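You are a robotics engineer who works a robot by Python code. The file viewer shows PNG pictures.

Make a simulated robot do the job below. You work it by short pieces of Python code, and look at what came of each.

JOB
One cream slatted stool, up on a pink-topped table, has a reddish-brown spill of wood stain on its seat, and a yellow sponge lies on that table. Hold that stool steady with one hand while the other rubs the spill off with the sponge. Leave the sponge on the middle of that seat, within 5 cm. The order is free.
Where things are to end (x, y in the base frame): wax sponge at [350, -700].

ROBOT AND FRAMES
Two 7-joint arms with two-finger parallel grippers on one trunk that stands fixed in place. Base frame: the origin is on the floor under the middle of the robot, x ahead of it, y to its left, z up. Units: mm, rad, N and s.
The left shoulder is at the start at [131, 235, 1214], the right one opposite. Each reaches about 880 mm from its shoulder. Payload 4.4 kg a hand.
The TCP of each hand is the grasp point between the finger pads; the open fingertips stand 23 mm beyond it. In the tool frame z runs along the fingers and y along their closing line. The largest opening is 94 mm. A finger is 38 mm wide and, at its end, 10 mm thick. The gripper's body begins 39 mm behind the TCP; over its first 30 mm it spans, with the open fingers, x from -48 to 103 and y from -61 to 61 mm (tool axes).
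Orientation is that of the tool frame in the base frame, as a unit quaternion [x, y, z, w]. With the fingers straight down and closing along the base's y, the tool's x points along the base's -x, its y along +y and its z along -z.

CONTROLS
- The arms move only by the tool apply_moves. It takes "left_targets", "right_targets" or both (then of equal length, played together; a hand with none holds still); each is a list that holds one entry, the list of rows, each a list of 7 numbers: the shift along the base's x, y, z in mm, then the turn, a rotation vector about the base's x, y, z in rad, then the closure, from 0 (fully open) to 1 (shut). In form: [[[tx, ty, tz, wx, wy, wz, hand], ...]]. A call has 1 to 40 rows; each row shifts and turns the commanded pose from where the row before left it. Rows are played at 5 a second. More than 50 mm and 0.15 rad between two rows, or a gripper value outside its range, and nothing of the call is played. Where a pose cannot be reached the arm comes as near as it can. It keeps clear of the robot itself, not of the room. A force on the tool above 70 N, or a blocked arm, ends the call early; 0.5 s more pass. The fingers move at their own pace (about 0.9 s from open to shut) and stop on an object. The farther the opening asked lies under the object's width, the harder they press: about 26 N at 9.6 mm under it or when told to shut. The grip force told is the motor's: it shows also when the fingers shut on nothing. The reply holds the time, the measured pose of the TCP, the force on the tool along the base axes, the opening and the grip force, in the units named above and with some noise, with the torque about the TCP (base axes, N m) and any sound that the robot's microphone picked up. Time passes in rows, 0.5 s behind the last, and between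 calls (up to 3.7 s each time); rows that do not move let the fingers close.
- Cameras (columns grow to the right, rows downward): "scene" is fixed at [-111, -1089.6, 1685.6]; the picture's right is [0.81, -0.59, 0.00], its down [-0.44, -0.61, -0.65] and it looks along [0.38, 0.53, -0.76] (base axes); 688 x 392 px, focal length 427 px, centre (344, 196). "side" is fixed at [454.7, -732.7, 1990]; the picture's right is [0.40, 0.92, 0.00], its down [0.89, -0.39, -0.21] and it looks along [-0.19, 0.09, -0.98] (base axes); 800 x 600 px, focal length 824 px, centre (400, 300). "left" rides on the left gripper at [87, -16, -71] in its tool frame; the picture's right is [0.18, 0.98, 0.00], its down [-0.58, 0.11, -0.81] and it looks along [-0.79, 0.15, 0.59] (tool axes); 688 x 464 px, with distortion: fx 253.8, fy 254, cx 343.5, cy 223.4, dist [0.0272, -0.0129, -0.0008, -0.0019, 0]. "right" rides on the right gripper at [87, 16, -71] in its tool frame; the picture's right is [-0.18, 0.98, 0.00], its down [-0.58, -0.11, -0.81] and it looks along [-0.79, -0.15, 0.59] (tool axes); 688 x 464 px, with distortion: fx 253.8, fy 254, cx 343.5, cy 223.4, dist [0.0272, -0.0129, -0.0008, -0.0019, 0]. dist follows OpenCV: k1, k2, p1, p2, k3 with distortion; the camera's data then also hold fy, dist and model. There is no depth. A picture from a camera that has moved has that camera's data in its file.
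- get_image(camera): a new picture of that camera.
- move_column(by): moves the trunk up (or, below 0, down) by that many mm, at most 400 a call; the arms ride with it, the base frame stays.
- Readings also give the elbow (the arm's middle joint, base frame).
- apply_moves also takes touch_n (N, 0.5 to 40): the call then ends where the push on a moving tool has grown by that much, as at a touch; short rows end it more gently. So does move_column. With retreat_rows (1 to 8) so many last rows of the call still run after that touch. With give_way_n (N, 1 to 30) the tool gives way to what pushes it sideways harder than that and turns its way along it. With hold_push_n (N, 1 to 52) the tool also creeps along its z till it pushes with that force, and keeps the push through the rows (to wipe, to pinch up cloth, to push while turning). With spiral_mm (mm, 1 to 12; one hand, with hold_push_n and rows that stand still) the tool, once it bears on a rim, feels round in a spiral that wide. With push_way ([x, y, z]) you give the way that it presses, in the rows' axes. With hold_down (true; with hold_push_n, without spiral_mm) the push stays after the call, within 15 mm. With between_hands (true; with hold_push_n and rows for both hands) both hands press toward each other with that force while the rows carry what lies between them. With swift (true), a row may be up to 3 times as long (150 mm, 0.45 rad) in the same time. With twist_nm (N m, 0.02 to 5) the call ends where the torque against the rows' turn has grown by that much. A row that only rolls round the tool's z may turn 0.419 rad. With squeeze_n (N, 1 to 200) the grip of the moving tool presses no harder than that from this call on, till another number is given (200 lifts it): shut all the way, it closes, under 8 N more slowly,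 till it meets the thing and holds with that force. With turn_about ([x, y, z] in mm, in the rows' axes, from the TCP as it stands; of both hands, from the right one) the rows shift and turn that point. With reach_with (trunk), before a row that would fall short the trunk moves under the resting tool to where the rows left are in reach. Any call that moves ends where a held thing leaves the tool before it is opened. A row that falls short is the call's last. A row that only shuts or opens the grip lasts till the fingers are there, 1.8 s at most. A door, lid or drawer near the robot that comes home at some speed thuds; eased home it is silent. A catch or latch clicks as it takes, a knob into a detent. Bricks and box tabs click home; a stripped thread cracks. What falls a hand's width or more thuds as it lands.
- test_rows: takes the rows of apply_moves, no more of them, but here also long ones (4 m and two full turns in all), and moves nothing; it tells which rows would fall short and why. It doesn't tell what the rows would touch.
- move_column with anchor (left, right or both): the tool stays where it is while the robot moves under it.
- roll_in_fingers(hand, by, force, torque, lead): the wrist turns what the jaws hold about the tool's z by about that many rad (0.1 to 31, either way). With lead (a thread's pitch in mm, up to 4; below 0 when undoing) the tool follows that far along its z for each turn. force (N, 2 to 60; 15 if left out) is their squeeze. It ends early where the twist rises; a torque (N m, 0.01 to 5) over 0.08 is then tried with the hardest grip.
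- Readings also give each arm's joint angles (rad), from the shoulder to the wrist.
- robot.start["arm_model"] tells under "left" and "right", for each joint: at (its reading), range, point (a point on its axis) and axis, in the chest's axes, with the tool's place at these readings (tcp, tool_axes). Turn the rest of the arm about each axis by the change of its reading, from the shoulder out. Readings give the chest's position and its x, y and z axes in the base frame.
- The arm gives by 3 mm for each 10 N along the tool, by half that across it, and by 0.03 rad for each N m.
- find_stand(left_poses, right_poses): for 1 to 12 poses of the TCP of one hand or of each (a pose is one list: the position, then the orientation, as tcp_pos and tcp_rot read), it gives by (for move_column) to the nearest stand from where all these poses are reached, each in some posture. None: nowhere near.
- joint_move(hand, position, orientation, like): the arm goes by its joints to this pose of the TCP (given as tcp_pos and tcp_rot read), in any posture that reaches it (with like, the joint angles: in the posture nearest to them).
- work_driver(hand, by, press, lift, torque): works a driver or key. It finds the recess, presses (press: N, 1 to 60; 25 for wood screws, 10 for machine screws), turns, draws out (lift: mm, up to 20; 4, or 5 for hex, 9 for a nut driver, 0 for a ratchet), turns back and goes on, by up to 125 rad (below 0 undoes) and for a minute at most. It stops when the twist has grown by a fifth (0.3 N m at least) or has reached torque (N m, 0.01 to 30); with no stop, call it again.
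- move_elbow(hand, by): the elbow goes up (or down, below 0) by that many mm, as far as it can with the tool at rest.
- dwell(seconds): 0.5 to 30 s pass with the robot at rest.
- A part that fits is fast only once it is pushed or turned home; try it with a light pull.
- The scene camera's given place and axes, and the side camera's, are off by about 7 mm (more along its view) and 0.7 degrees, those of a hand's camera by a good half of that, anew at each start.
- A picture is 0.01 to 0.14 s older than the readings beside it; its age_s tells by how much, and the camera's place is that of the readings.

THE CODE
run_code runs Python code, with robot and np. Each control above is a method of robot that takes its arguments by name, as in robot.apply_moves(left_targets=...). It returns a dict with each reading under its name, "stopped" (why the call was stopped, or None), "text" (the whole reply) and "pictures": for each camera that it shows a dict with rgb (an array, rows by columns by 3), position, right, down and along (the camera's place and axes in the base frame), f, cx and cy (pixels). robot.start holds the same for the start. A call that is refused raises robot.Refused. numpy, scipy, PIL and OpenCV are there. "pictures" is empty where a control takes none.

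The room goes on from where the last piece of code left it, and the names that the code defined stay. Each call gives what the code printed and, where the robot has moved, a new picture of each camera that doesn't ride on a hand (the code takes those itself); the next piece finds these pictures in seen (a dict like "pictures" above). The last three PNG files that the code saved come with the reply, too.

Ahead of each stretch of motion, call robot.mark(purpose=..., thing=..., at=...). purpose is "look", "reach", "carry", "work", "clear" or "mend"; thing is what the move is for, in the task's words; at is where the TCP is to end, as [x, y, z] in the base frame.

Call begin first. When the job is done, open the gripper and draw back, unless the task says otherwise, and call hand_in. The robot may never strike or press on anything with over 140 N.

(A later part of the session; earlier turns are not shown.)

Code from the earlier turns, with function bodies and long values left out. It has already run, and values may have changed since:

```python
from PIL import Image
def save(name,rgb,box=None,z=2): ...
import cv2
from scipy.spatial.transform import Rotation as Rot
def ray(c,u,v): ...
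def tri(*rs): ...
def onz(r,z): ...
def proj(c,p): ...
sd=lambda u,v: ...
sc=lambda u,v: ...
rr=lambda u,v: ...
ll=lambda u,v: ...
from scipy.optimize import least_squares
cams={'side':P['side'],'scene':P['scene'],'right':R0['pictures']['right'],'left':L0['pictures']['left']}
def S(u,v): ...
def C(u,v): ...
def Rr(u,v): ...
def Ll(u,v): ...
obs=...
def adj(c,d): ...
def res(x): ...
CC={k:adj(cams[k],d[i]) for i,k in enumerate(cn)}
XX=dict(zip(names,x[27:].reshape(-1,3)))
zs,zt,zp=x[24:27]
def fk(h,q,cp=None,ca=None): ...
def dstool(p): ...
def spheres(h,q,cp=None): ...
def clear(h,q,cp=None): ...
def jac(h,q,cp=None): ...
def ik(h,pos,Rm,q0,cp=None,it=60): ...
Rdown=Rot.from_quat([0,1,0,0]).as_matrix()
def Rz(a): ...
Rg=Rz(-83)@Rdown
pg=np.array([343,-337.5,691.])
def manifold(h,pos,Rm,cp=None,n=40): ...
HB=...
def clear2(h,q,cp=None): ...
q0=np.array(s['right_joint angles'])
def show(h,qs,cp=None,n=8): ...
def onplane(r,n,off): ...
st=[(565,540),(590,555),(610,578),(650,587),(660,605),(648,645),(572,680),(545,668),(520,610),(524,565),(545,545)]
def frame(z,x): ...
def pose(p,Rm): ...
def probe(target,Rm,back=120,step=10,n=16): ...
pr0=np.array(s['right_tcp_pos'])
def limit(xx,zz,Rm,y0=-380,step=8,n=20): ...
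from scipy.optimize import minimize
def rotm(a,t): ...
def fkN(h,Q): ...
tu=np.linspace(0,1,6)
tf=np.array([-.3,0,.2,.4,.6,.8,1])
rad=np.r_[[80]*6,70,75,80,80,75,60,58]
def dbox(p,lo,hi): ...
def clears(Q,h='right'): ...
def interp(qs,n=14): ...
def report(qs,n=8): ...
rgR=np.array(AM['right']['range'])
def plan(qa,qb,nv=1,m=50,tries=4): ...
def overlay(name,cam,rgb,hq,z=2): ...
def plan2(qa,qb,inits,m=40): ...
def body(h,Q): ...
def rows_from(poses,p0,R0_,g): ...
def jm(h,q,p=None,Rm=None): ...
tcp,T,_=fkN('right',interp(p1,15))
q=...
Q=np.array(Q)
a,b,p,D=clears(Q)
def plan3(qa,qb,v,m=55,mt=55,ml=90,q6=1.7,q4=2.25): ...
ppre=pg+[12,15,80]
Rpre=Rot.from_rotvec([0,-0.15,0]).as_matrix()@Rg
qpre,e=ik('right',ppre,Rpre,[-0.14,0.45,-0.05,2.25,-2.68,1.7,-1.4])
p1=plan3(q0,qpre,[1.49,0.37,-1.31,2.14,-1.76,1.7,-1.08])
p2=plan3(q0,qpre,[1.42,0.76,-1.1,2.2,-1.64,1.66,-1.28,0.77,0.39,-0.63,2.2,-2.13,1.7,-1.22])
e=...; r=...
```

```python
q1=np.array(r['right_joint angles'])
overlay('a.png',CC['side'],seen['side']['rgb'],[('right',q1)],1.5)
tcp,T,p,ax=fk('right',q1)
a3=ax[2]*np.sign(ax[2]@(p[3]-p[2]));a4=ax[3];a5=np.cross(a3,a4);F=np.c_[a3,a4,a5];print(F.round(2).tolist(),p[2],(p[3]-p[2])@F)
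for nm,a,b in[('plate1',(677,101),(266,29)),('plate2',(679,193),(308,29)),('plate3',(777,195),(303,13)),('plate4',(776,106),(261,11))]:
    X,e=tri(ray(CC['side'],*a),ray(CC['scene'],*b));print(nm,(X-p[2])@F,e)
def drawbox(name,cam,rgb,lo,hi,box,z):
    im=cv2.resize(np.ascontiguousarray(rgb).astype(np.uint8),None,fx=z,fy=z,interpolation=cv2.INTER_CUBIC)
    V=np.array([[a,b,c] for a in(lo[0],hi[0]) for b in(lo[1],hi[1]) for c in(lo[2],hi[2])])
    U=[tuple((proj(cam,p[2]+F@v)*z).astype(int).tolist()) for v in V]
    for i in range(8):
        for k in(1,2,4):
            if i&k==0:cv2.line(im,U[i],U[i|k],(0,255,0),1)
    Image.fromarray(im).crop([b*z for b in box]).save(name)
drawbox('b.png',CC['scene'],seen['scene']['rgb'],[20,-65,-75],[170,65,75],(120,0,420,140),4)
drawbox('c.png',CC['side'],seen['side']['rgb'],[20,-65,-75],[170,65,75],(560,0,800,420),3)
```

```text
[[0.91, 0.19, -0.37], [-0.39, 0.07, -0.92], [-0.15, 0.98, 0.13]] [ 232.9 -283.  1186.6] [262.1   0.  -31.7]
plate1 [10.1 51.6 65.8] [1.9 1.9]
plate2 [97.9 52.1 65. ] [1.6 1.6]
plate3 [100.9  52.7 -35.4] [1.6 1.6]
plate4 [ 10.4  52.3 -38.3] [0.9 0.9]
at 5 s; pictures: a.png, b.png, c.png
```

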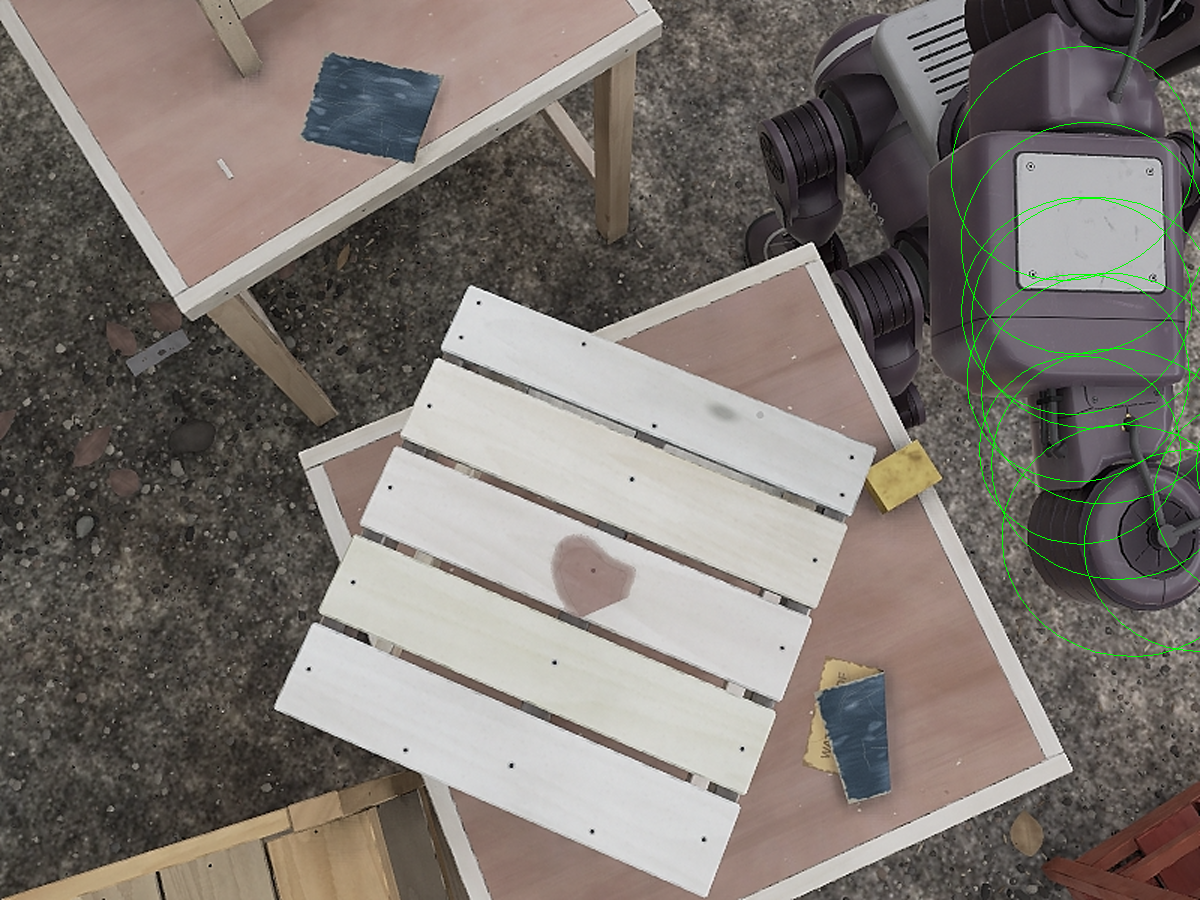

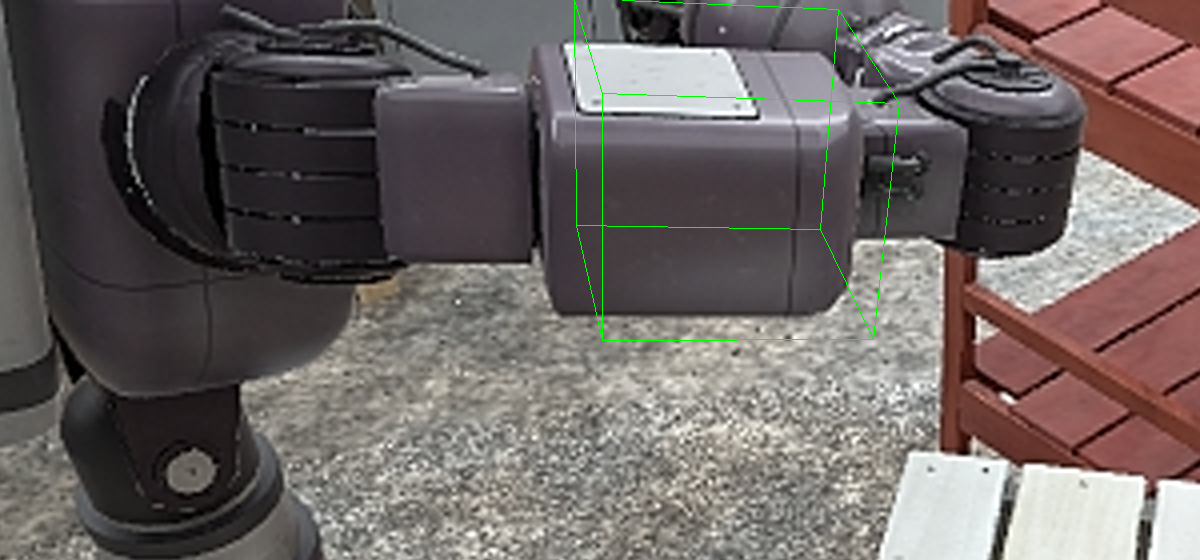

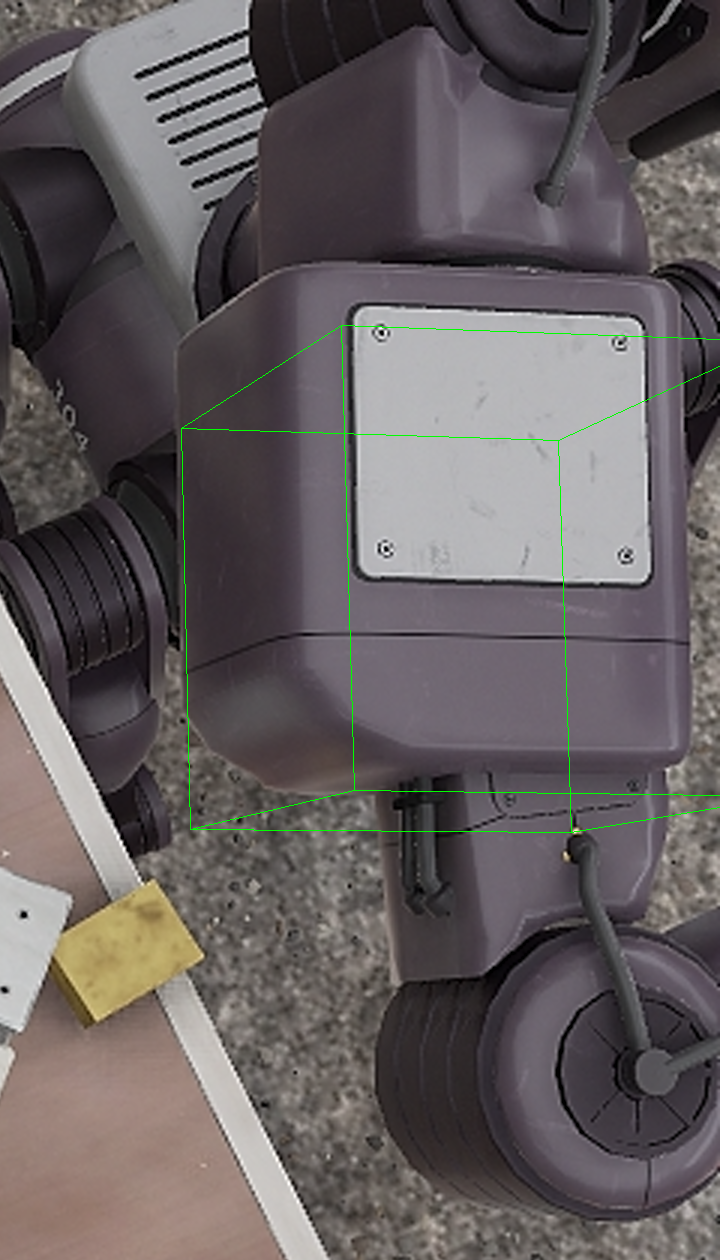

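```python
BX=np.array([[a,b,c] for a in np.linspace(5,148,9) for b in np.linspace(-42,42,5) for c in(80,)]+[[a,b,c] for a in np.linspace(5,148,6) for b in(-42,42) for c in(-42,0,40)])
def body(h,Q):
    tcp,T,p=fkN(h,Q)
    a3=p[:,2]-p[:,1];a3/=np.linalg.norm(a3,axis=1)[:,None]
    e=p[:,3]-p[:,2];a5=-(e-a3*(e*a3).sum(1)[:,None]);a5/=np.linalg.norm(a5,axis=1)[:,None];a4=np.cross(a5,a3)
    Fm=np.stack([a3,a4,a5],2)
    c=np.concatenate([p[:,2,None]*(1-tu)[:,None]+p[:,3,None]*tu[:,None],p[:,4,None]*(1-tf)[:,None]+p[:,5,None]*tf[:,None],p[:,2,None]+np.einsum('nij,kj->nki',Fm,BX),tcp[:,None]+np.einsum('nij,kj->nki',T,HB)],1)
    return tcp,T,p,c,np.r_[[72]*6,rad[6:],np.full(len(BX),12),np.zeros(len(HB))]
print([clears(interp(x,40))[3].min(0).round() for x in([q0,q1],[q1,p2[2]],[p2[2],qpre],[q1,qpre])])
p3=plan3(q1,qpre,p2[2],m=48,mt=60);report(p3,6)
qg,e=ik('right',pg,Rg,qpre);print(qg.round(2).tolist());report([qpre,qg],2)
```

```text
[array([ 58., 323., 284.,  72.,  90.]), array([ 53., 167., 284.,  34.,  93.]), array([ 62.,  71., 308.,  34., 188.]), array([-15.,  71., 284.,  68.,  93.])]
1336 [0.8, 0.43, -1.32, 2.02, -2.66, 1.7, -1.32] [array([ 46., 150., 284.,  59.,  93.]), array([ 45.,  66., 371.,  56., 291.])]
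[464.  -5. 962.] z [-0.02, 0.03, -1.0] elb [ 483. -356. 1144.] [ 78. 359. 284.  72.  93.]
[459.  -4. 919.] z [0.02, 0.02, -1.0] elb [ 473. -354. 1098.] [ 59. 329. 289.  74. 138.]
[449.  -3. 878.] z [0.05, 0.02, -1.0] elb [ 457. -352. 1053.] [ 52. 304. 304.  72. 181.]
[435.  -1. 840.] z [0.08, 0.01, -1.0] elb [ 435. -350. 1010.] [ 55. 265. 326.  69. 221.]
[417.   1. 806.] z [0.11, 0.0, -0.99] elb [ 408. -347.  969.] [ 54. 223. 353.  65. 259.]
[395.   3. 776.] z [0.14, -0.01, -0.99] elb [ 376. -343.  933.] [ 47. 184. 384.  62. 278.]
[370.   6. 751.] z [0.17, -0.02, -0.99] elb [ 340. -338.  900.] [ 49. 150. 419.  59. 291.]
[381.  -5. 765.] z [0.12, 0.08, -0.99] elb [ 290. -354.  874.] [ 47. 128. 406.  57. 305.]
[395. -37. 773.] z [0.1, 0.15, -0.98] elb [ 237. -369.  856.] [ 68. 112. 385.  56. 311.]
[405. -89. 773.] z [0.11, 0.18, -0.98] elb [ 180. -383.  846.] [ 95. 102. 373.  58. 310.]
[ 404. -157.  770.] z [0.13, 0.16, -0.98] elb [ 121. -395.  844.] [106. 100. 375.  63. 324.]
[ 388. -237.  767.] z [0.15, 0.1, -0.98] elb [  61. -406.  852.] [ 92.  73. 398.  70. 352.]
[ 355. -323.  771.] z [0.15, -0.0, -0.99] elb [   2. -414.  869.] [ 74.  71. 443.  78. 374.]
[-0.16, 0.46, -0.1, 2.07, -2.74, 1.62, -1.44]
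[ 355. -323.  771.] z [0.15, -0.0, -0.99] elb [   2. -414.  869.] [ 74.  71. 443.  78. 374.]
[ 351. -330.  731.] z [0.07, 0.0, -1.0] elb [   3. -412.  868.] [ 66.  35. 450.  77. 374.]
[ 343. -337.  691.] z [-0.0, 0.0, -1.0] elb [   4. -410.  867.] [ 60.  -1. 457.  76. 374.]
at 5 s; pictures: none, as the robot has not moved
```

```python
def brief(r,h='right'):
    print('t',r['clock'],'stop',r['stopped'],*[f"{k}={np.round(r[h+'_'+k],3).tolist()}" for k in('tcp_pos','tcp_rot','wrist_force','moment','finger_gap','grip_force','joint angles','elbow')])
    extra={k:v for k,v in r.items() if not k.startswith(('left_','right_','chest','trunk')) and k not in('text','pictures','clock','stopped')}
    if extra:print(extra)
r=jm('right',p3[1]);brief(r)
q2=np.array(r['right_joint angles']);c=clears(interp([q2,qpre],40))[3].min(0);print(c)
if r['stopped'] is None and c[0]>35:
    r=jm('right',qpre,ppre,Rpre);brief(r)
    R1=robot.get_image(camera='right')['pictures']['right'];save('a.png',R1['rgb'])
```

```text
t 7.7 stop None tcp_pos=[370.0, 6.6, 750.8] tcp_rot=[0.11, 0.99, 0.0, 0.085] wrist_force=[-1.2, -0.4, 0.5] moment=[0.0, 0.01, 0.01] finger_gap=94.0 grip_force=0.1 joint angles=[0.84, 0.445, -1.353, 2.019, -2.634, 1.681, -1.283] elbow=[352.1, -334.2, 910.5]
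[ 40.8  66.9 370.1  56.9 286.5]
t 11.0 stop None tcp_pos=[354.2, -323.0, 771.5] tcp_rot=[0.66, 0.748, 0.05, 0.054] wrist_force=[-0.1, -0.1, -0.9] moment=[0.03, 0.01, 0.0] finger_gap=94.0 grip_force=0.1 joint angles=[-0.162, 0.538, -0.084, 2.293, -2.704, 1.66, -1.332] elbow=[4.5, -433.6, 880.3]
at 11 s; pictures: scene, side, a.png
```

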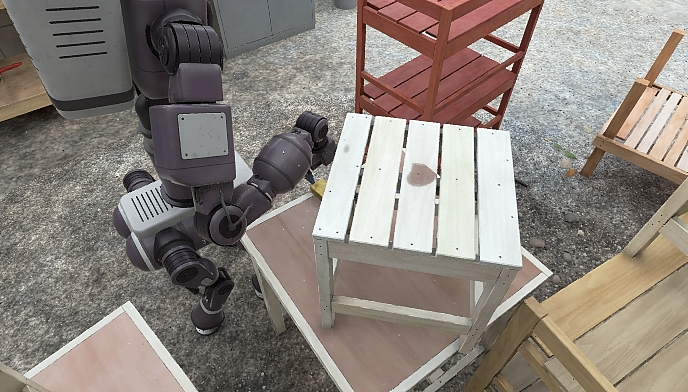

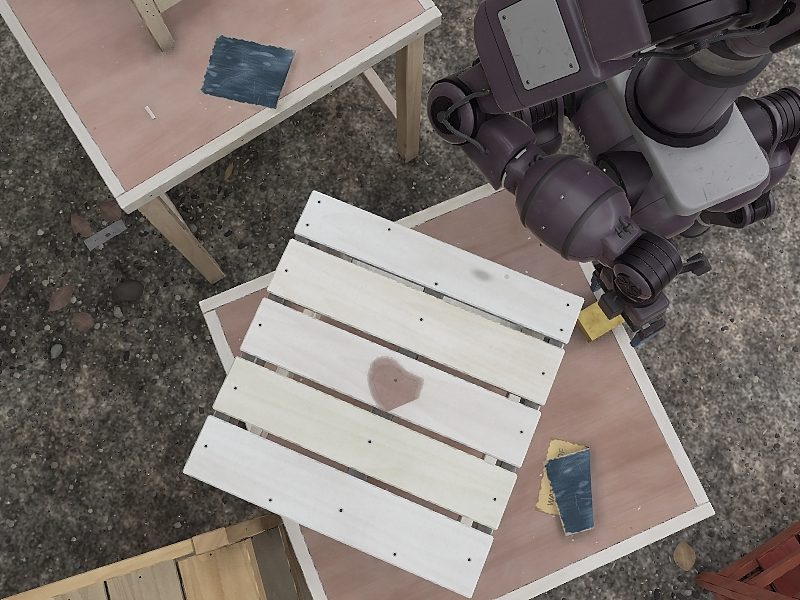

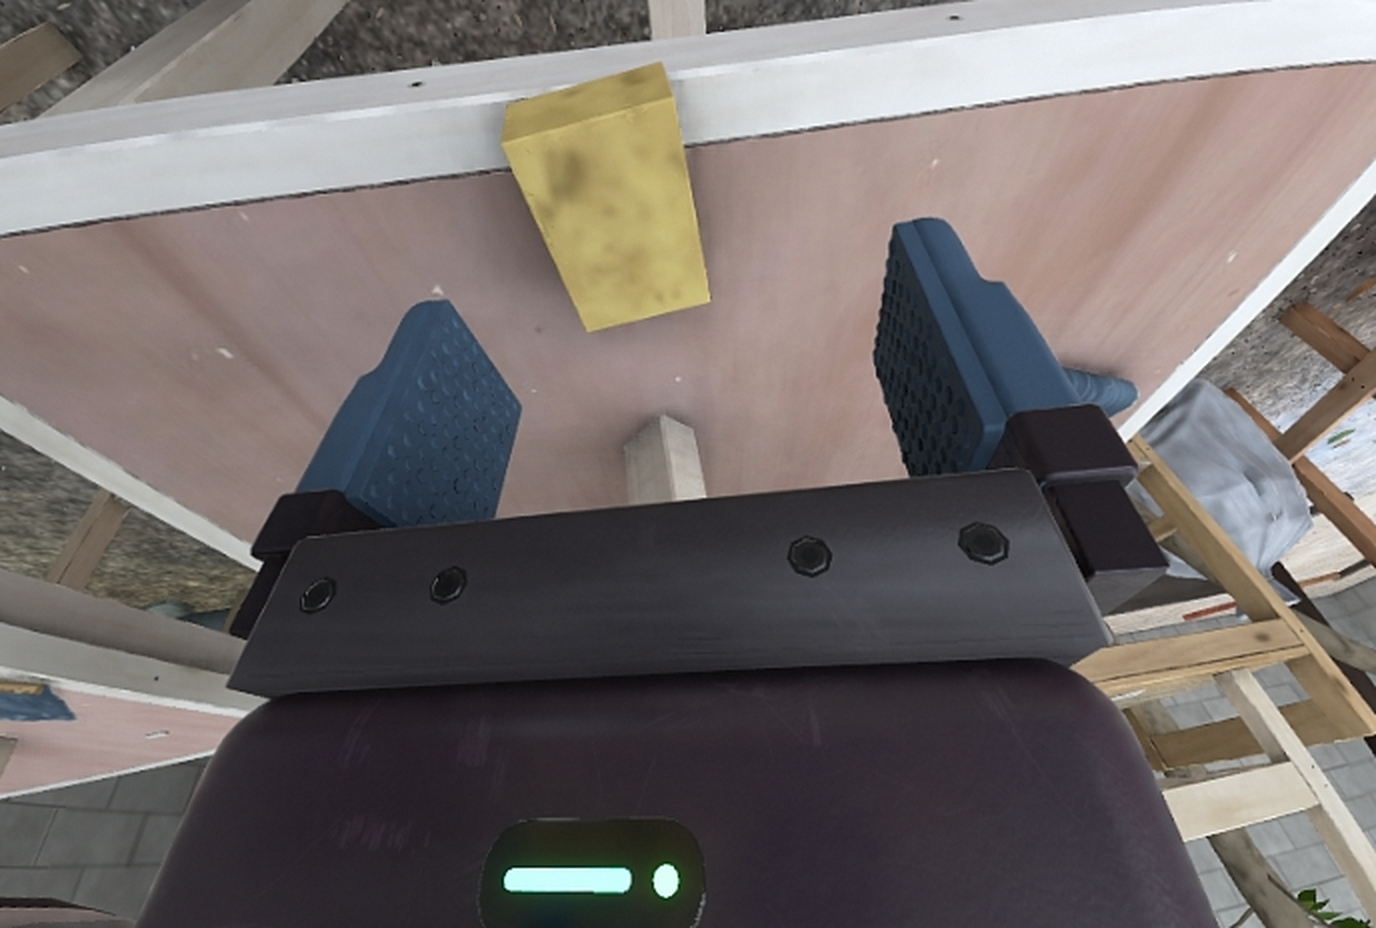

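```python
rR=r
cams['right1']=R1
def R1p(u,v):return('right1',u/2-.5,v/2-.5)
obs['s1'][0].append(R1p(501,146));obs['s2'][0].append(R1p(673,97))
obs['s3']=([('side',550+42.5-.5,270+70.5-.5),R1p(711,301)],'sp')
obs['s4']=([R1p(588,332)],'sp')
obs['s1b']=([R1p(507,103)],'table');obs['s2b']=([R1p(662,62)],'table')
obs['Bf']=([R1p(663,415)],'table')
obs['sp1']=([S(1004,361),R1p(437,290)],'table');obs['sp2']=([S(923,245),C(254,597),R1p(226,353)],'table')
for n in('sp1','sp2'):print(n,2*proj(R1,onz(ray(CC['side'],*obs[n][0][0][1:]),zt)))
print(2*proj(R1,onz(ray(CC['side'],*S(917,330)[1:]),zt)))
del obs['sp1'],obs['sp2']
def adj2(c,d):
    c=dict(c);B=np.c_[c['right'],c['down'],c['along']]
    c['position']=np.array(c['position'])+B@d[:3];B=B@Rot.from_rotvec(d[3:]).as_matrix()
    c['right'],c['down'],c['along']=B.T;return c
grp=['side','scene','right','left']
gi=lambda k:[i for i,g in enumerate(grp) if k.startswith(g)][0]
def bundle(seatz=None):
    global CC,XX,zs,zt,zp,DD
    names=list(obs);Z=dict(seat=zs,table=zt,sp=zp)
    X0=np.array([XX[n] if n in XX else onz(ray(cams[obs[n][0][0][0]],*obs[n][0][0][1:]),Z[obs[n][1]]) for n in names])
    def res(x):
        d=x[:24].reshape(4,6);Z=dict(zip(['seat','table','sp'],x[24:27]));X=dict(zip(names,x[27:].reshape(-1,3)))
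        cc={k:adj2(cams[k],d[gi(k)]) for k in cams};r=[]
        for i in range(4):
            s_=1 if i<2 else .55
            r+=list(d[i,:3]/(np.array([3.5,3.5,7])*s_))+list(d[i,3:]/(0.007*s_))
        for n in names:
            for c,u,v in obs[n][0]: r+=list((proj(cc[c],X[n])-[u,v])/(0.5 if gi(c)<2 else .9))
            if obs[n][1]: r.append((X[n][2]-Z[obs[n][1]])/.7)
        for a,b,w in(('s1','s1b',.5),('s2','s2b',.5),('B','Bf',2)): r+=list((X[a]-X[b])[:2]/w)
        r+=list((X['s1']+X['s3']-X['s2']-X['s4'])[:2]/.5)
        if seatz: r.append((Z['seat']-seatz)/1.)
        return np.array(r)
    sol=least_squares(res,np.r_[np.zeros(24),zs,zt,zp,X0.ravel()],x_scale='jac',loss='soft_l1')
    x=sol.x;DD=x[:24].reshape(4,6);zs,zt,zp=x[24:27];print(DD[:,:3],np.degrees(DD[:,3:]),x[24:27],np.abs(sol.fun).max())
    CC={k:adj2(cams[k],DD[gi(k)]) for k in cams};XX=dict(zip(names,x[27:].reshape(-1,3)))
    print('sd',np.sqrt(np.diag(np.linalg.inv(sol.jac.T@sol.jac)))[24:27])
bundle()
for n in 'A B C D Bf n3 s1 s2 s3 s4'.split():print(n,XX[n])
spc=sum(XX[k] for k in('s1','s2','s3','s4'))/4;e=XX['s1']+XX['s2']-XX['s3']-XX['s4'];print(spc,np.degrees(np.arctan2(e[1],e[0])),np.linalg.norm(e)/2,np.linalg.norm(XX['s1']-XX['s2']))
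```

```text
sp1 [439.3 314.7]
sp2 [230.8 373.4]
[391.5 400.7]
[[-0.1 -1.9 -3.1]
 [ 1.   3.9 12.9]
 [ 1.4  1.8  3. ]
 [ 1.1  0.2  3.1]] [[-0.  -0.1 -0.2]
 [-0.4 -0.4 -0.1]
 [ 0.  -0.1  0.2]
 [-0.1  0.4  0.1]] [1054.8  654.7  681.9] 1.9497658654044585
sd [3.3 4.  3.8]
A [ 100.6 -694.5 1054.6]
B [ 349.8 -455.9 1054.6]
C [ 598.  -713.3 1054.6]
D [ 348.2 -953.2 1054.5]
Bf [ 350.1 -456.8  654.9]
n3 [ 349.8 -695.1 1055.1]
s1 [ 317.9 -300.4  682.2]
s2 [ 367.3 -294.5  681.8]
s3 [ 375.9 -363.6  681.8]
s4 [ 326.5 -369.6  681.9]
[ 346.9 -332.   681.9] 97.08423885287316 69.69082622232644 49.75716658086315
at 11 s; pictures: none, as the robot has not moved
```

```python
def tool(r,h): return np.array(r[h+'_tcp_pos']),Rot.from_quat(r[h+'_tcp_rot']).as_matrix()
tp,TR=tool(rR,'right')
im=cv2.resize(np.ascontiguousarray(R1['rgb']).astype(np.uint8),None,fx=4,fy=4,interpolation=cv2.INTER_CUBIC)
for cam,col in((R1,(255,0,0)),(CC['right1'],(0,255,0))):
    for y in(-47,47):
        U=np.array([(proj(cam,tp+TR@np.array([x,y,z]))+.5)*4 for x,z in((19,-30),(19,23),(-19,23),(-19,-30))]).astype(np.int32)
        cv2.polylines(im,[U],False,col,1)
Image.fromarray(im).crop((560,380,2200,1100)).save('a.png')
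print(TR.T@(R1['position']-tp),TR.T@(CC['right1']['position']-tp))
```

```text
[ 87.1  16.9 -70.6] [ 83.4  17.7 -70.2]
at 11 s; pictures: a.png
```

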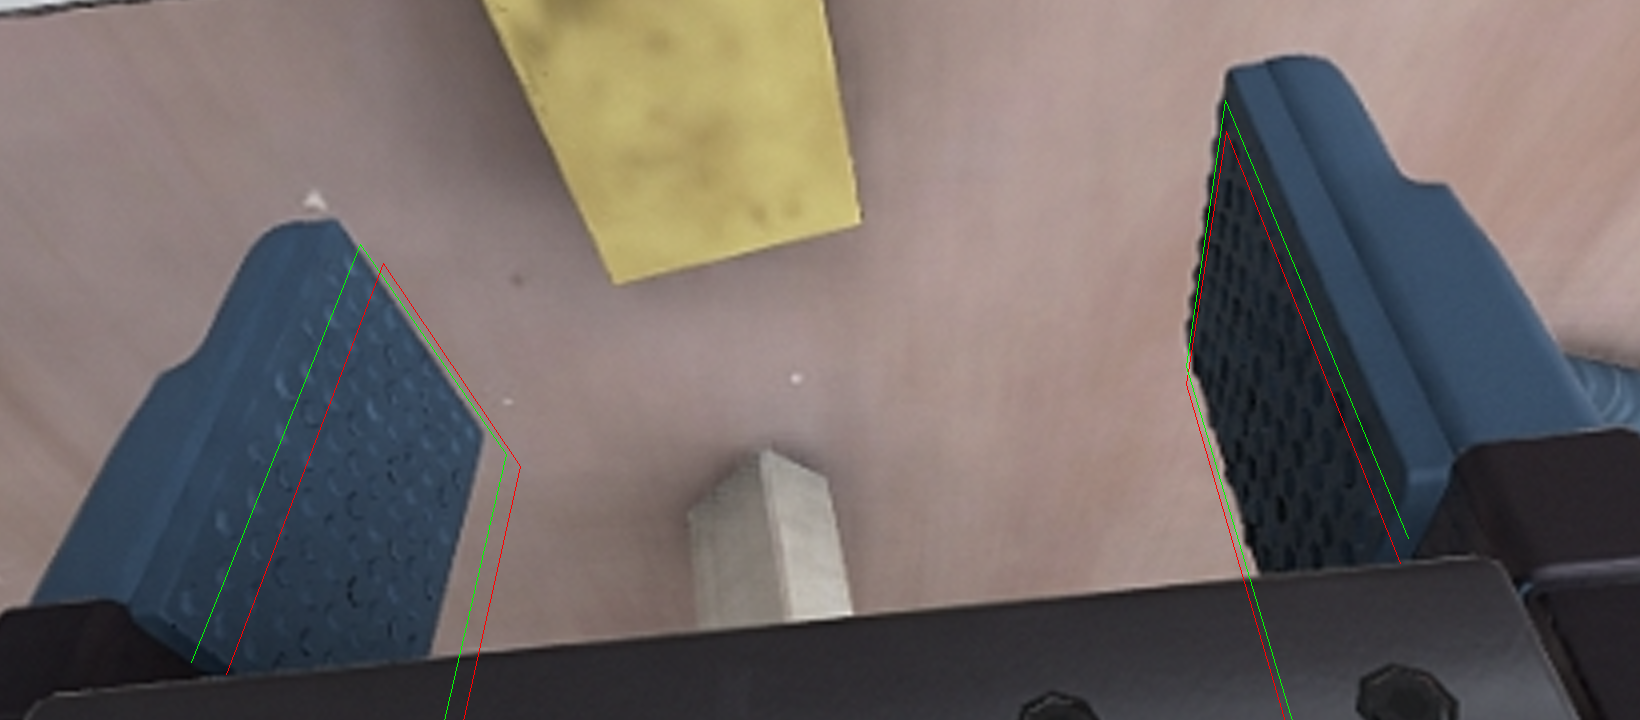

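```python
FP=[((19,-47,23),(335,218)),((-19,-47,23),(484,435)),((19,47,23),(1228,68)),((-19,47,23),(1187,345))]
def rf(d):
    c=adj2(R1,d)
    return np.r_[np.concatenate([(proj(c,tp+TR@np.array(a))-(np.array(b)+[560,380])/4+.5)/1.2 for a,b in FP]),d[:3]/4,(d[3:]-DD[2,3:])/.004]
so=least_squares(rf,np.zeros(6),x_scale='jac');print(so.x[:3],np.degrees(so.x[3:]),so.fun)
c=adj2(R1,so.x);print(TR.T@(c['position']-tp),c['position']-CC['right1']['position'])
O=np.array([[-25,35,28],[25,35,28],[25,-35,28],[-25,-35,28],[-25,35,0],[25,35,0.]])
U=np.array([(501,146),(673,97),(711,301),(588,332),(507,103),(662,62)])/2-.5
s2=least_squares(lambda x:np.concatenate([proj(c,x[:3]+Rz(x[3])@(o*[1,1,x[4]/28]))-u for o,u in zip(O,U)]),[347,-332,655,7,28]);print(s2.x,s2.fun)
print('leg foot',onz(ray(c,663/2-.5,415/2-.5),s2.x[2]))
DR=so.x
```

```text
[2.6 3.6 6.4] [-0.  -0.1  0.2] [-0.2 -0.3  1.1  0.7 -0.3 -0.5 -0.3  0.5  0.7  0.9  1.6 -0.3  0.3 -0.2]
[ 79.5  18.1 -69.8] [ 1.  -3.9 -0.3]
[ 347.9 -336.7  652.2    7.1   28.6] [ 0.2 -0.5  0.2  0.3  0.   0.1 -0.2  0.1  0.1  0.6 -0.4 -0.5]
leg foot [ 351.5 -464.7  652.2]
at 11 s; pictures: none, as the robot has not moved
```

```python
from scipy.spatial.transform import Slerp
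def seg(p0,Ra,p1_,Rb,n,ease=True):
    t=np.linspace(0,1,n+1)[1:]
    if ease:t=.5*t+.5*(3*t**2-2*t**3)
    sl=Slerp([0,1],Rot.from_matrix([Ra,Rb]))
    return [(p0+(p1_-p0)*k,sl(min(k,1)).as_matrix()) for k in t]
pg=np.array([347.7,-335.5,686.]);Rg=Rz(-82.9)@Rdown
robot.mark(purpose='reach',thing='yellow sponge',at=pg.tolist())
rows=rows_from(seg(tp,TR,pg,Rg,6),tp,TR,0)
for i,g in enumerate([0,0,.05,.1,.15,.2]):rows[i][6]=g
rows+=[[0,0,0,0,0,0,.2],[0,0,0,0,0,0,1.]]
r=robot.apply_moves(right_targets=[rows]);brief(r);rG=r
print(clears(np.array([r['right_joint angles']]))[3])
R2=robot.get_image(camera='right')['pictures']['right'];save('a.png',R2['rgb'])
```

```text
t 14.0 stop None tcp_pos=[348.3, -334.1, 687.0] tcp_rot=[0.662, 0.75, 0.001, 0.002] wrist_force=[0.3, -0.4, 1.6] moment=[0.05, -0.03, 0.03] finger_gap=17.1 grip_force=24.2 joint angles=[-0.126, 0.579, -0.187, 2.047, -2.672, 1.553, -1.332] elbow=[21.1, -443.1, 882.8]
{"right joints allow a turn about the tool's z of": [4.538, -3.491]}
[[ 48.5  -5.1 450.6  86.9 372.4]]
at 14 s; pictures: scene, side, a.png
```

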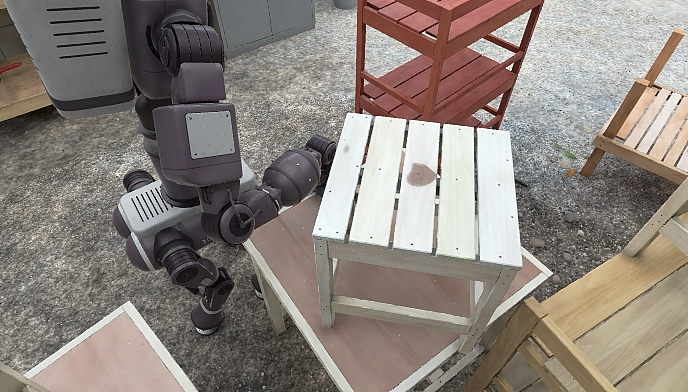

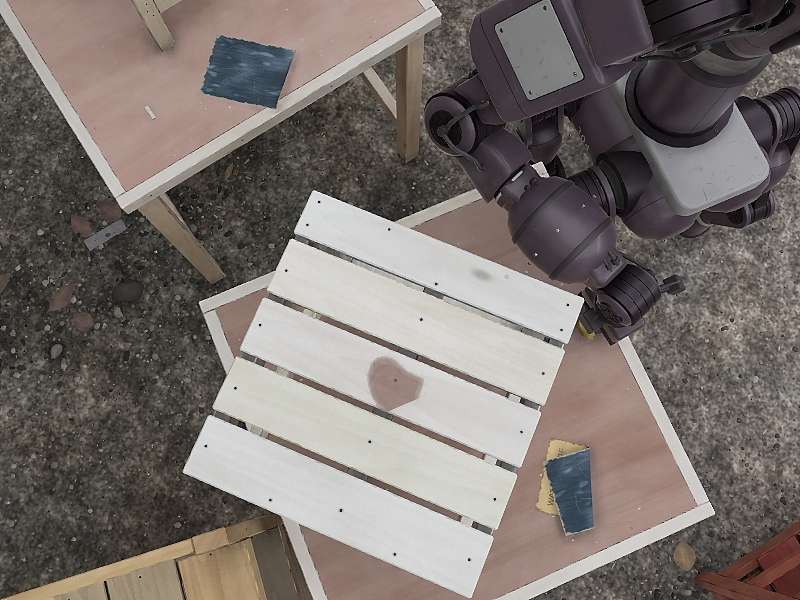

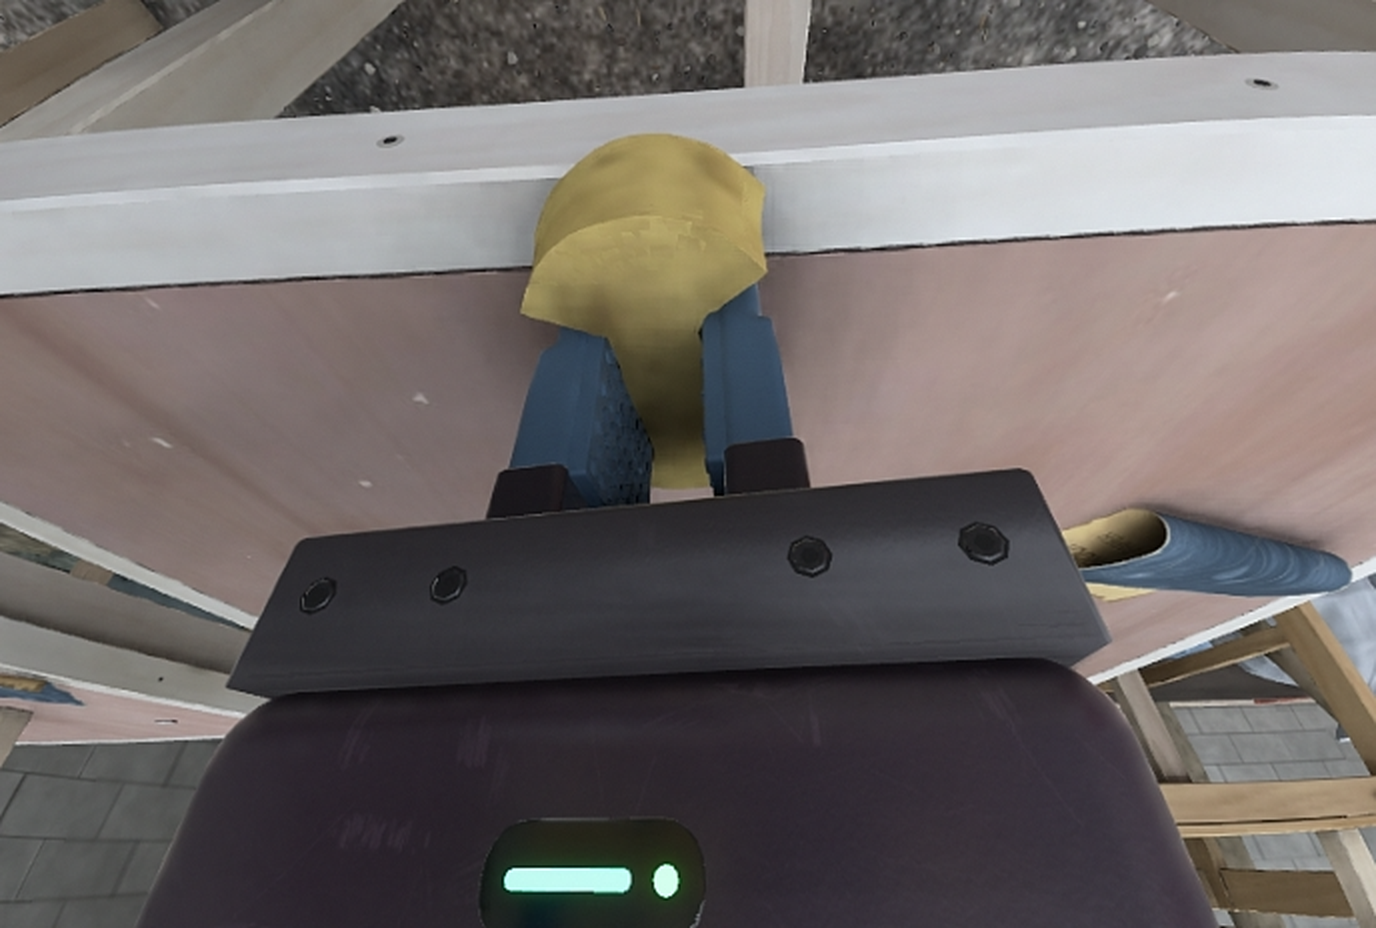

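```python
import inspect
cams['right2']=R2
def bundle(seatz=None):
    global CC,XX,zs,zt,zp,DD
    names=list(obs);Z=dict(seat=zs,table=zt,sp=zp)
    X0=np.array([XX[n] if n in XX else onz(ray(cams[obs[n][0][0][0]],*obs[n][0][0][1:]),Z.get(obs[n][1],zt)) for n in names])
    def res(x):
        d=x[:24].reshape(4,6);Z=dict(zip(['seat','table','sp'],x[24:27]));X=dict(zip(names,x[27:].reshape(-1,3)))
        cc={k:adj2(cams[k],d[gi(k)]) for k in cams};r=[]
        for i in range(4):
            s_=1 if i<2 else .65
            r+=list(d[i,:3]/(np.array([4.5,4.5,8])*s_))+list(d[i,3:]/(0.007*s_))
        for n in names:
            for c,u,v in obs[n][0]: r+=list((proj(cc[c],X[n])-[u,v])/(0.5 if gi(c)<2 else .9))
            if obs[n][1]: r.append((X[n][2]-Z[obs[n][1]])/.7)
        for a,b,w in(('s1','s1b',.5),('s2','s2b',.5),('B','Bf',2)): r+=list((X[a]-X[b])[:2]/w)
        r+=list((X['s1']+X['s3']-X['s2']-X['s4'])[:2]/.5)
        for c,pw,uv in KN: r+=list((proj(cc[c],pw)-uv)/1.5)
        if seatz: r.append((Z['seat']-seatz)/1.)
        return np.array(r)
    sol=least_squares(res,np.r_[DD.ravel(),zs,zt,zp,X0.ravel()],x_scale='jac',loss='soft_l1')
    x=sol.x;DD=x[:24].reshape(4,6);zs,zt,zp=x[24:27];print(DD[:,:3],np.degrees(DD[:,3:]),x[24:27],np.abs(sol.fun).max())
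    CC={k:adj2(cams[k],DD[gi(k)]) for k in cams};XX=dict(zip(names,x[27:].reshape(-1,3)))
KN=[('right1',tp+TR@np.array(a),(np.array(b)+[560,380])/4-.5) for a,b in FP]
R2p=lambda u,v:('right2',u/2-.5,v/2-.5)
obs['k1']=([R1p(437,290),R2p(420,398)],'table');obs['k2']=([R1p(226,353),R2p(161,442)],'table');obs['k3']=([R1p(934,163),R2p(1170,296)],'table')
obs['k4']=([R1p(416,84),R2p(390,141)],None);obs['k5']=([R1p(954,17),R2p(1261,82)],None)
bundle()
for n in 'A B C D Bf n3'.split():print(n,XX[n])
cen=(XX['A']+XX['B']+XX['C']+XX['D'])/4;cen[2]=zs
eu=(XX['B']-XX['A']+XX['C']-XX['D']);eu[2]=0;hu=np.linalg.norm(eu)/4;eu/=np.linalg.norm(eu)
ev=np.array([-eu[1],eu[0],0]);hv=((XX['A']-XX['D']+XX['B']-XX['C'])@ev)/4;Bc=cen+eu*hu+ev*hv
ST=np.array([onz(ray(CC['side'],*S(u,v)[1:]),zs) for u,v in st]);SU=np.c_[(ST-cen)@eu,(ST-cen)@ev];print(cen,Bc,SU.min(0),SU.max(0))
Rrub=frame([0,0,-1],ev);phov=cen-eu*40+[0,0,33+35]
M=manifold('right',phov,Rrub,n=40)
for q in sorted(M,key=lambda q:q[0]):
    if q[5]>0:print(q.round(2).tolist(),fk('right',q)[2][3],clears(interp([q1,q],30))[3].min(0).round())
```

```text
[[ 3.9  0.2 -1. ]
 [ 1.1  3.6 15.7]
 [ 3.1  5.   6.4]
 [ 1.6  0.3  3.3]] [[-0.  -0.3 -0.1]
 [-0.4 -0.3 -0. ]
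 [ 0.6 -0.3  0.3]
 [-0.1  0.2  0.1]] [1053.8  655.4  683.4] 2.3663730552157904
A [ 102.2 -694.1 1053.5]
B [ 351.3 -456.1 1053.6]
C [ 599.  -713.1 1053.6]
D [ 349.4 -952.6 1053.5]
Bf [ 351.  -457.1  655.5]
n3 [ 351.1 -694.8 1054.1]
[ 350.5 -703.9 1053.8] [ 351.6 -455.5 1053.8] [-26.9 -29.7] [39.4 27.9]
[-1.13, 1.48, 1.27, 1.6, -1.38, 1.58, -2.63] [   0.6 -600.  1274.6] [-139.  167.  232.   72.   93.]
[-1.08, 1.47, 1.25, 1.6, -1.4, 1.6, -2.63] [   0.3 -601.2 1268. ] [-141.  170.  231.   72.   93.]
[-0.71, 1.39, 1.11, 1.61, -1.57, 1.81, -2.61] [   7.2 -609.5 1201.9] [-122.  205.  217.   72.   93.]
[-0.43, 1.31, 1.05, 1.61, -1.73, 2.0, -2.63] [  26.9 -610.8 1145.9] [-111.  240.  205.   72.   93.]
[-0.03, 2.56, -1.04, 1.63, -0.08, 0.9, 2.86] [ 190.4 -473.3 1474.9] [-153.  136.  248.   52.   93.]
[0.08, 2.52, -1.05, 1.63, -0.21, 0.91, 2.96] [ 167.7 -484.  1472.1] [-155.  143.  238.   57.   93.]
[0.09, 2.52, -1.05, 1.63, -0.22, 0.91, 2.96] [ 166.5 -484.6 1471.9] [-155.  143.  237.   58.   93.]
[0.14, 2.51, -1.06, 1.63, -0.27, 0.92, 3.0] [ 157.8 -488.8 1470. ] [-152.  147.  233.   60.   93.]
[0.14, 2.51, -1.06, 1.63, -0.28, 0.92, 3.0] [ 157.7 -488.8 1469.9] [-152.  147.  233.   60.   93.]
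[0.14, 2.51, -1.06, 1.63, -0.28, 0.92, 3.0] [ 157.5 -488.9 1469.9] [-152.  147.  233.   60.   93.]
[0.58, 2.4, -1.19, 1.65, -0.68, 1.04, -3.0] [  90.5 -524.  1438.7] [-125.  194.  236.   72.   93.]
[1.42, 0.76, 1.58, 1.66, 1.74, 2.01, 1.88] [ 443.4 -438.9 1142.6] [ 35. 359. 283.  56. -43.]
[1.64, 0.77, 1.69, 1.65, 1.55, 1.77, 1.87] [ 459.6 -421.1 1213.3] [ 35. 359. 283.  45. -52.]
[1.92, 0.82, 1.83, 1.65, 1.33, 1.5, 1.9] [ 452.  -410.6 1301.8] [ 35. 359. 284.  30. -54.]
[1.93, 0.82, 1.83, 1.65, 1.32, 1.49, 1.91] [ 451.3 -410.4 1304.6] [ 35. 359. 284.  30. -55.]
[2.22, 2.4, -1.95, 1.65, -1.51, 1.69, -2.67] [   7.9 -589.6 1240.2] [ 35. 326. 186.  72.  88.]
[2.4, 2.44, -2.02, 1.64, -1.61, 1.79, -2.67] [  12.9 -591.6 1209.1] [ 35. 334. 184.  72.  83.]
[2.42, 2.44, -2.02, 1.64, -1.61, 1.8, -2.67] [  13.5 -591.7 1206.5] [ 35. 334. 184.  72.  83.]
at 14 s; pictures: none, as the robot has not moved
```

```python
qG=np.array(rG['right_joint angles']);tp,TR=tool(rG,'right')
plift=tp+[14,35,70];Rlift=Rot.from_rotvec([0.03,-0.14,0]).as_matrix()@TR
ql,e=ik('right',plift,Rlift,qG);print(ql.round(2).tolist())
phov=cen-eu*58+[0,0,33+45]
qh,e=ik('right',phov,Rrub,[1.85,2.35,-1.8,1.65,-1.3,1.5,-2.7]);print(qh.round(2).tolist(),fk('right',qh)[2][3])
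p4=plan3(ql,qh,np.r_[p3[1],q1],m=48,mt=60);report(p4,6)
```

```text
[-0.12, 0.56, -0.18, 2.26, -2.71, 1.62, -1.25]
[1.84, 2.37, -1.77, 1.62, -1.33, 1.54, -2.74] [   3.2 -579.1 1297.6]
2748 [0.83, 0.42, -1.36, 1.78, -2.59, 1.7, -0.78, 1.6, 0.83, -1.26, 1.76, -1.49, 1.7, -1.1] [array([ 45.,  50., 377.,  57., 287.]), array([ 47., 146., 177.,  58.,  90.]), array([ 45., 360., 145.,  81.,  90.])]
[ 362. -299.  757.] z [0.14, 0.03, -0.99] elb [  22. -440.  878.] [ 72.  57. 433.  85. 372.]
[ 385. -223.  741.] z [0.09, 0.11, -0.99] elb [  79. -426.  860.] [ 87.  66. 402.  76. 363.]
[ 395. -154.  731.] z [0.04, 0.13, -0.99] elb [ 137. -410.  852.] [ 97. 102. 383.  68. 351.]
[397. -96. 723.] z [0.0, 0.1, -0.99] elb [ 194. -392.  852.] [ 82. 102. 378.  62. 338.]
[393. -53. 714.] z [-0.01, 0.03, -1.0] elb [ 248. -372.  861.] [ 60. 109. 378.  59. 323.]
[391. -30. 702.] z [0.02, -0.09, -1.0] elb [ 300. -351.  878.] [ 45. 124. 382.  57. 306.]
[397. -24. 689.] z [0.1, -0.23, -0.97] elb [ 347. -328.  903.] [ 55. 146. 379.  58. 287.]
[445. -45. 723.] z [0.05, -0.25, -0.97] elb [ 387. -341.  943.] [ 48. 182. 330.  63. 273.]
[488. -62. 767.] z [0.01, -0.27, -0.96] elb [ 420. -353.  989.] [ 48. 202. 285.  69. 260.]
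[526. -74. 821.] z [-0.04, -0.26, -0.96] elb [ 446. -363. 1039.] [ 47. 222. 243.  75. 230.]
[556. -83. 883.] z [-0.08, -0.23, -0.97] elb [ 464. -372. 1091.] [ 59. 261. 209.  80. 182.]
[577. -89. 953.] z [-0.11, -0.19, -0.98] elb [ 474. -381. 1145.] [ 78. 315. 185.  81. 133.]
[ 587.  -92. 1027.] z [-0.14, -0.13, -0.98] elb [ 475. -390. 1199.] [103. 378. 178.  81.  90.]
[ 623. -219. 1049.] z [-0.13, -0.16, -0.98] elb [ 430. -464. 1241.] [113. 361. 147. 101. 153.]
[ 624. -350. 1078.] z [-0.12, -0.17, -0.98] elb [ 365. -524. 1276.] [136. 374. 190. 119. 226.]
[ 590. -477. 1107.] z [-0.12, -0.16, -0.98] elb [ 284. -568. 1301.] [ 99. 404. 307. 137. 264.]
[ 522. -590. 1130.] z [-0.1, -0.12, -0.99] elb [ 192. -593. 1314.] [ 49. 429. 439. 152. 282.]
[ 425. -682. 1140.] z [-0.06, -0.06, -1.0] elb [  96. -597. 1313.] [ 48. 443. 574. 139. 299.]
[ 309. -744. 1132.] z [-0.0, -0.0, -1.0] elb [   3. -579. 1298.] [ 45. 440. 698. 114. 314.]
at 14 s; pictures: none, as the robot has not moved
```

```python
v2=np.array([0.82,0.39,-1.14,1.98,-2.52,1.68,-1.1]);v1=p4[2].copy()
p5=[ql,v2,v1,qh]
cl5=[clears(interp(p5[i:i+2],40))[3].min(0).round() for i in range(3)];print(cl5,fk('right',v2)[0])
assert min(c[0] for c in cl5)>=44 and min(c[3] for c in cl5)>=45
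robot.mark(purpose='carry',thing='yellow sponge',at=list(map(float,phov)))
r=robot.apply_moves(right_targets=[rows_from(seg(tp,TR,plift,Rlift,4),tp,TR,1)]);brief(r)
for q,pp,RR in((v2,None,None),(v1,None,None),(qh,phov,Rrub)):
    c=clears(interp([np.array(r['right_joint angles']),q],40))[3].min(0);print(c)
    if r['stopped'] or c[0]<35 or r['right_finger_gap']<8:break
    r=jm('right',q,pp,RR);brief(r)
R3=robot.get_image(camera='right')['pictures']['right'];save('a.png',R3['rgb'])
```

```text
[array([ 49.,  55., 353.,  47., 275.]), array([ 50., 160., 178.,  47.,  90.]), array([ 45., 360., 145.,  81.,  90.])] [411.3  35.1 791.5]
t 15.3 stop None tcp_pos=[363.8, -301.5, 754.8] tcp_rot=[0.661, 0.747, 0.057, 0.044] wrist_force=[-0.2, 0.3, 0.3] moment=[0.0, -0.01, -0.02] finger_gap=17.2 grip_force=24.5 joint angles=[-0.117, 0.56, -0.173, 2.253, -2.702, 1.621, -1.255] elbow=[24.1, -434.7, 878.7]
{"right joints allow a turn about the tool's z of": [4.538, -3.491]}
[ 49.   53.9 352.2  46.7 274.8]
t 18.4 stop None tcp_pos=[412.5, 34.8, 791.3] tcp_rot=[0.275, 0.959, 0.06, 0.033] wrist_force=[-0.2, 0.0, 0.0] moment=[0.01, 0.03, -0.01] finger_gap=17.2 grip_force=24.1 joint angles=[0.836, 0.398, -1.154, 1.981, -2.508, 1.667, -1.086] elbow=[355.2, -324.9, 906.2]
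[ 50.5 163.7 177.8  47.7  89.7]
t 21.3 stop None tcp_pos=[587.4, -92.6, 1025.5] tcp_rot=[0.377, 0.921, -0.087, -0.043] wrist_force=[-1.1, 0.3, -0.1] moment=[0.02, 0.01, -0.04] finger_gap=17.2 grip_force=24.2 joint angles=[1.618, 0.84, -1.285, 1.758, -1.478, 1.682, -1.103] elbow=[474.4, -393.5, 1205.7]
[ 44.4 360.5 144.4  80.1  89. ]
t 25.9 stop None tcp_pos=[308.3, -744.1, 1131.8] tcp_rot=[0.391, 0.921, -0.003, 0.001] wrist_force=[0.1, -0.1, 0.1] moment=[-0.03, 0.03, -0.01] finger_gap=17.2 grip_force=24.0 joint angles=[1.719, 2.358, -1.723, 1.621, -1.286, 1.482, -2.756] elbow=[2.8, -576.8, 1317.7]
at 26 s; pictures: scene, side, a.png
```

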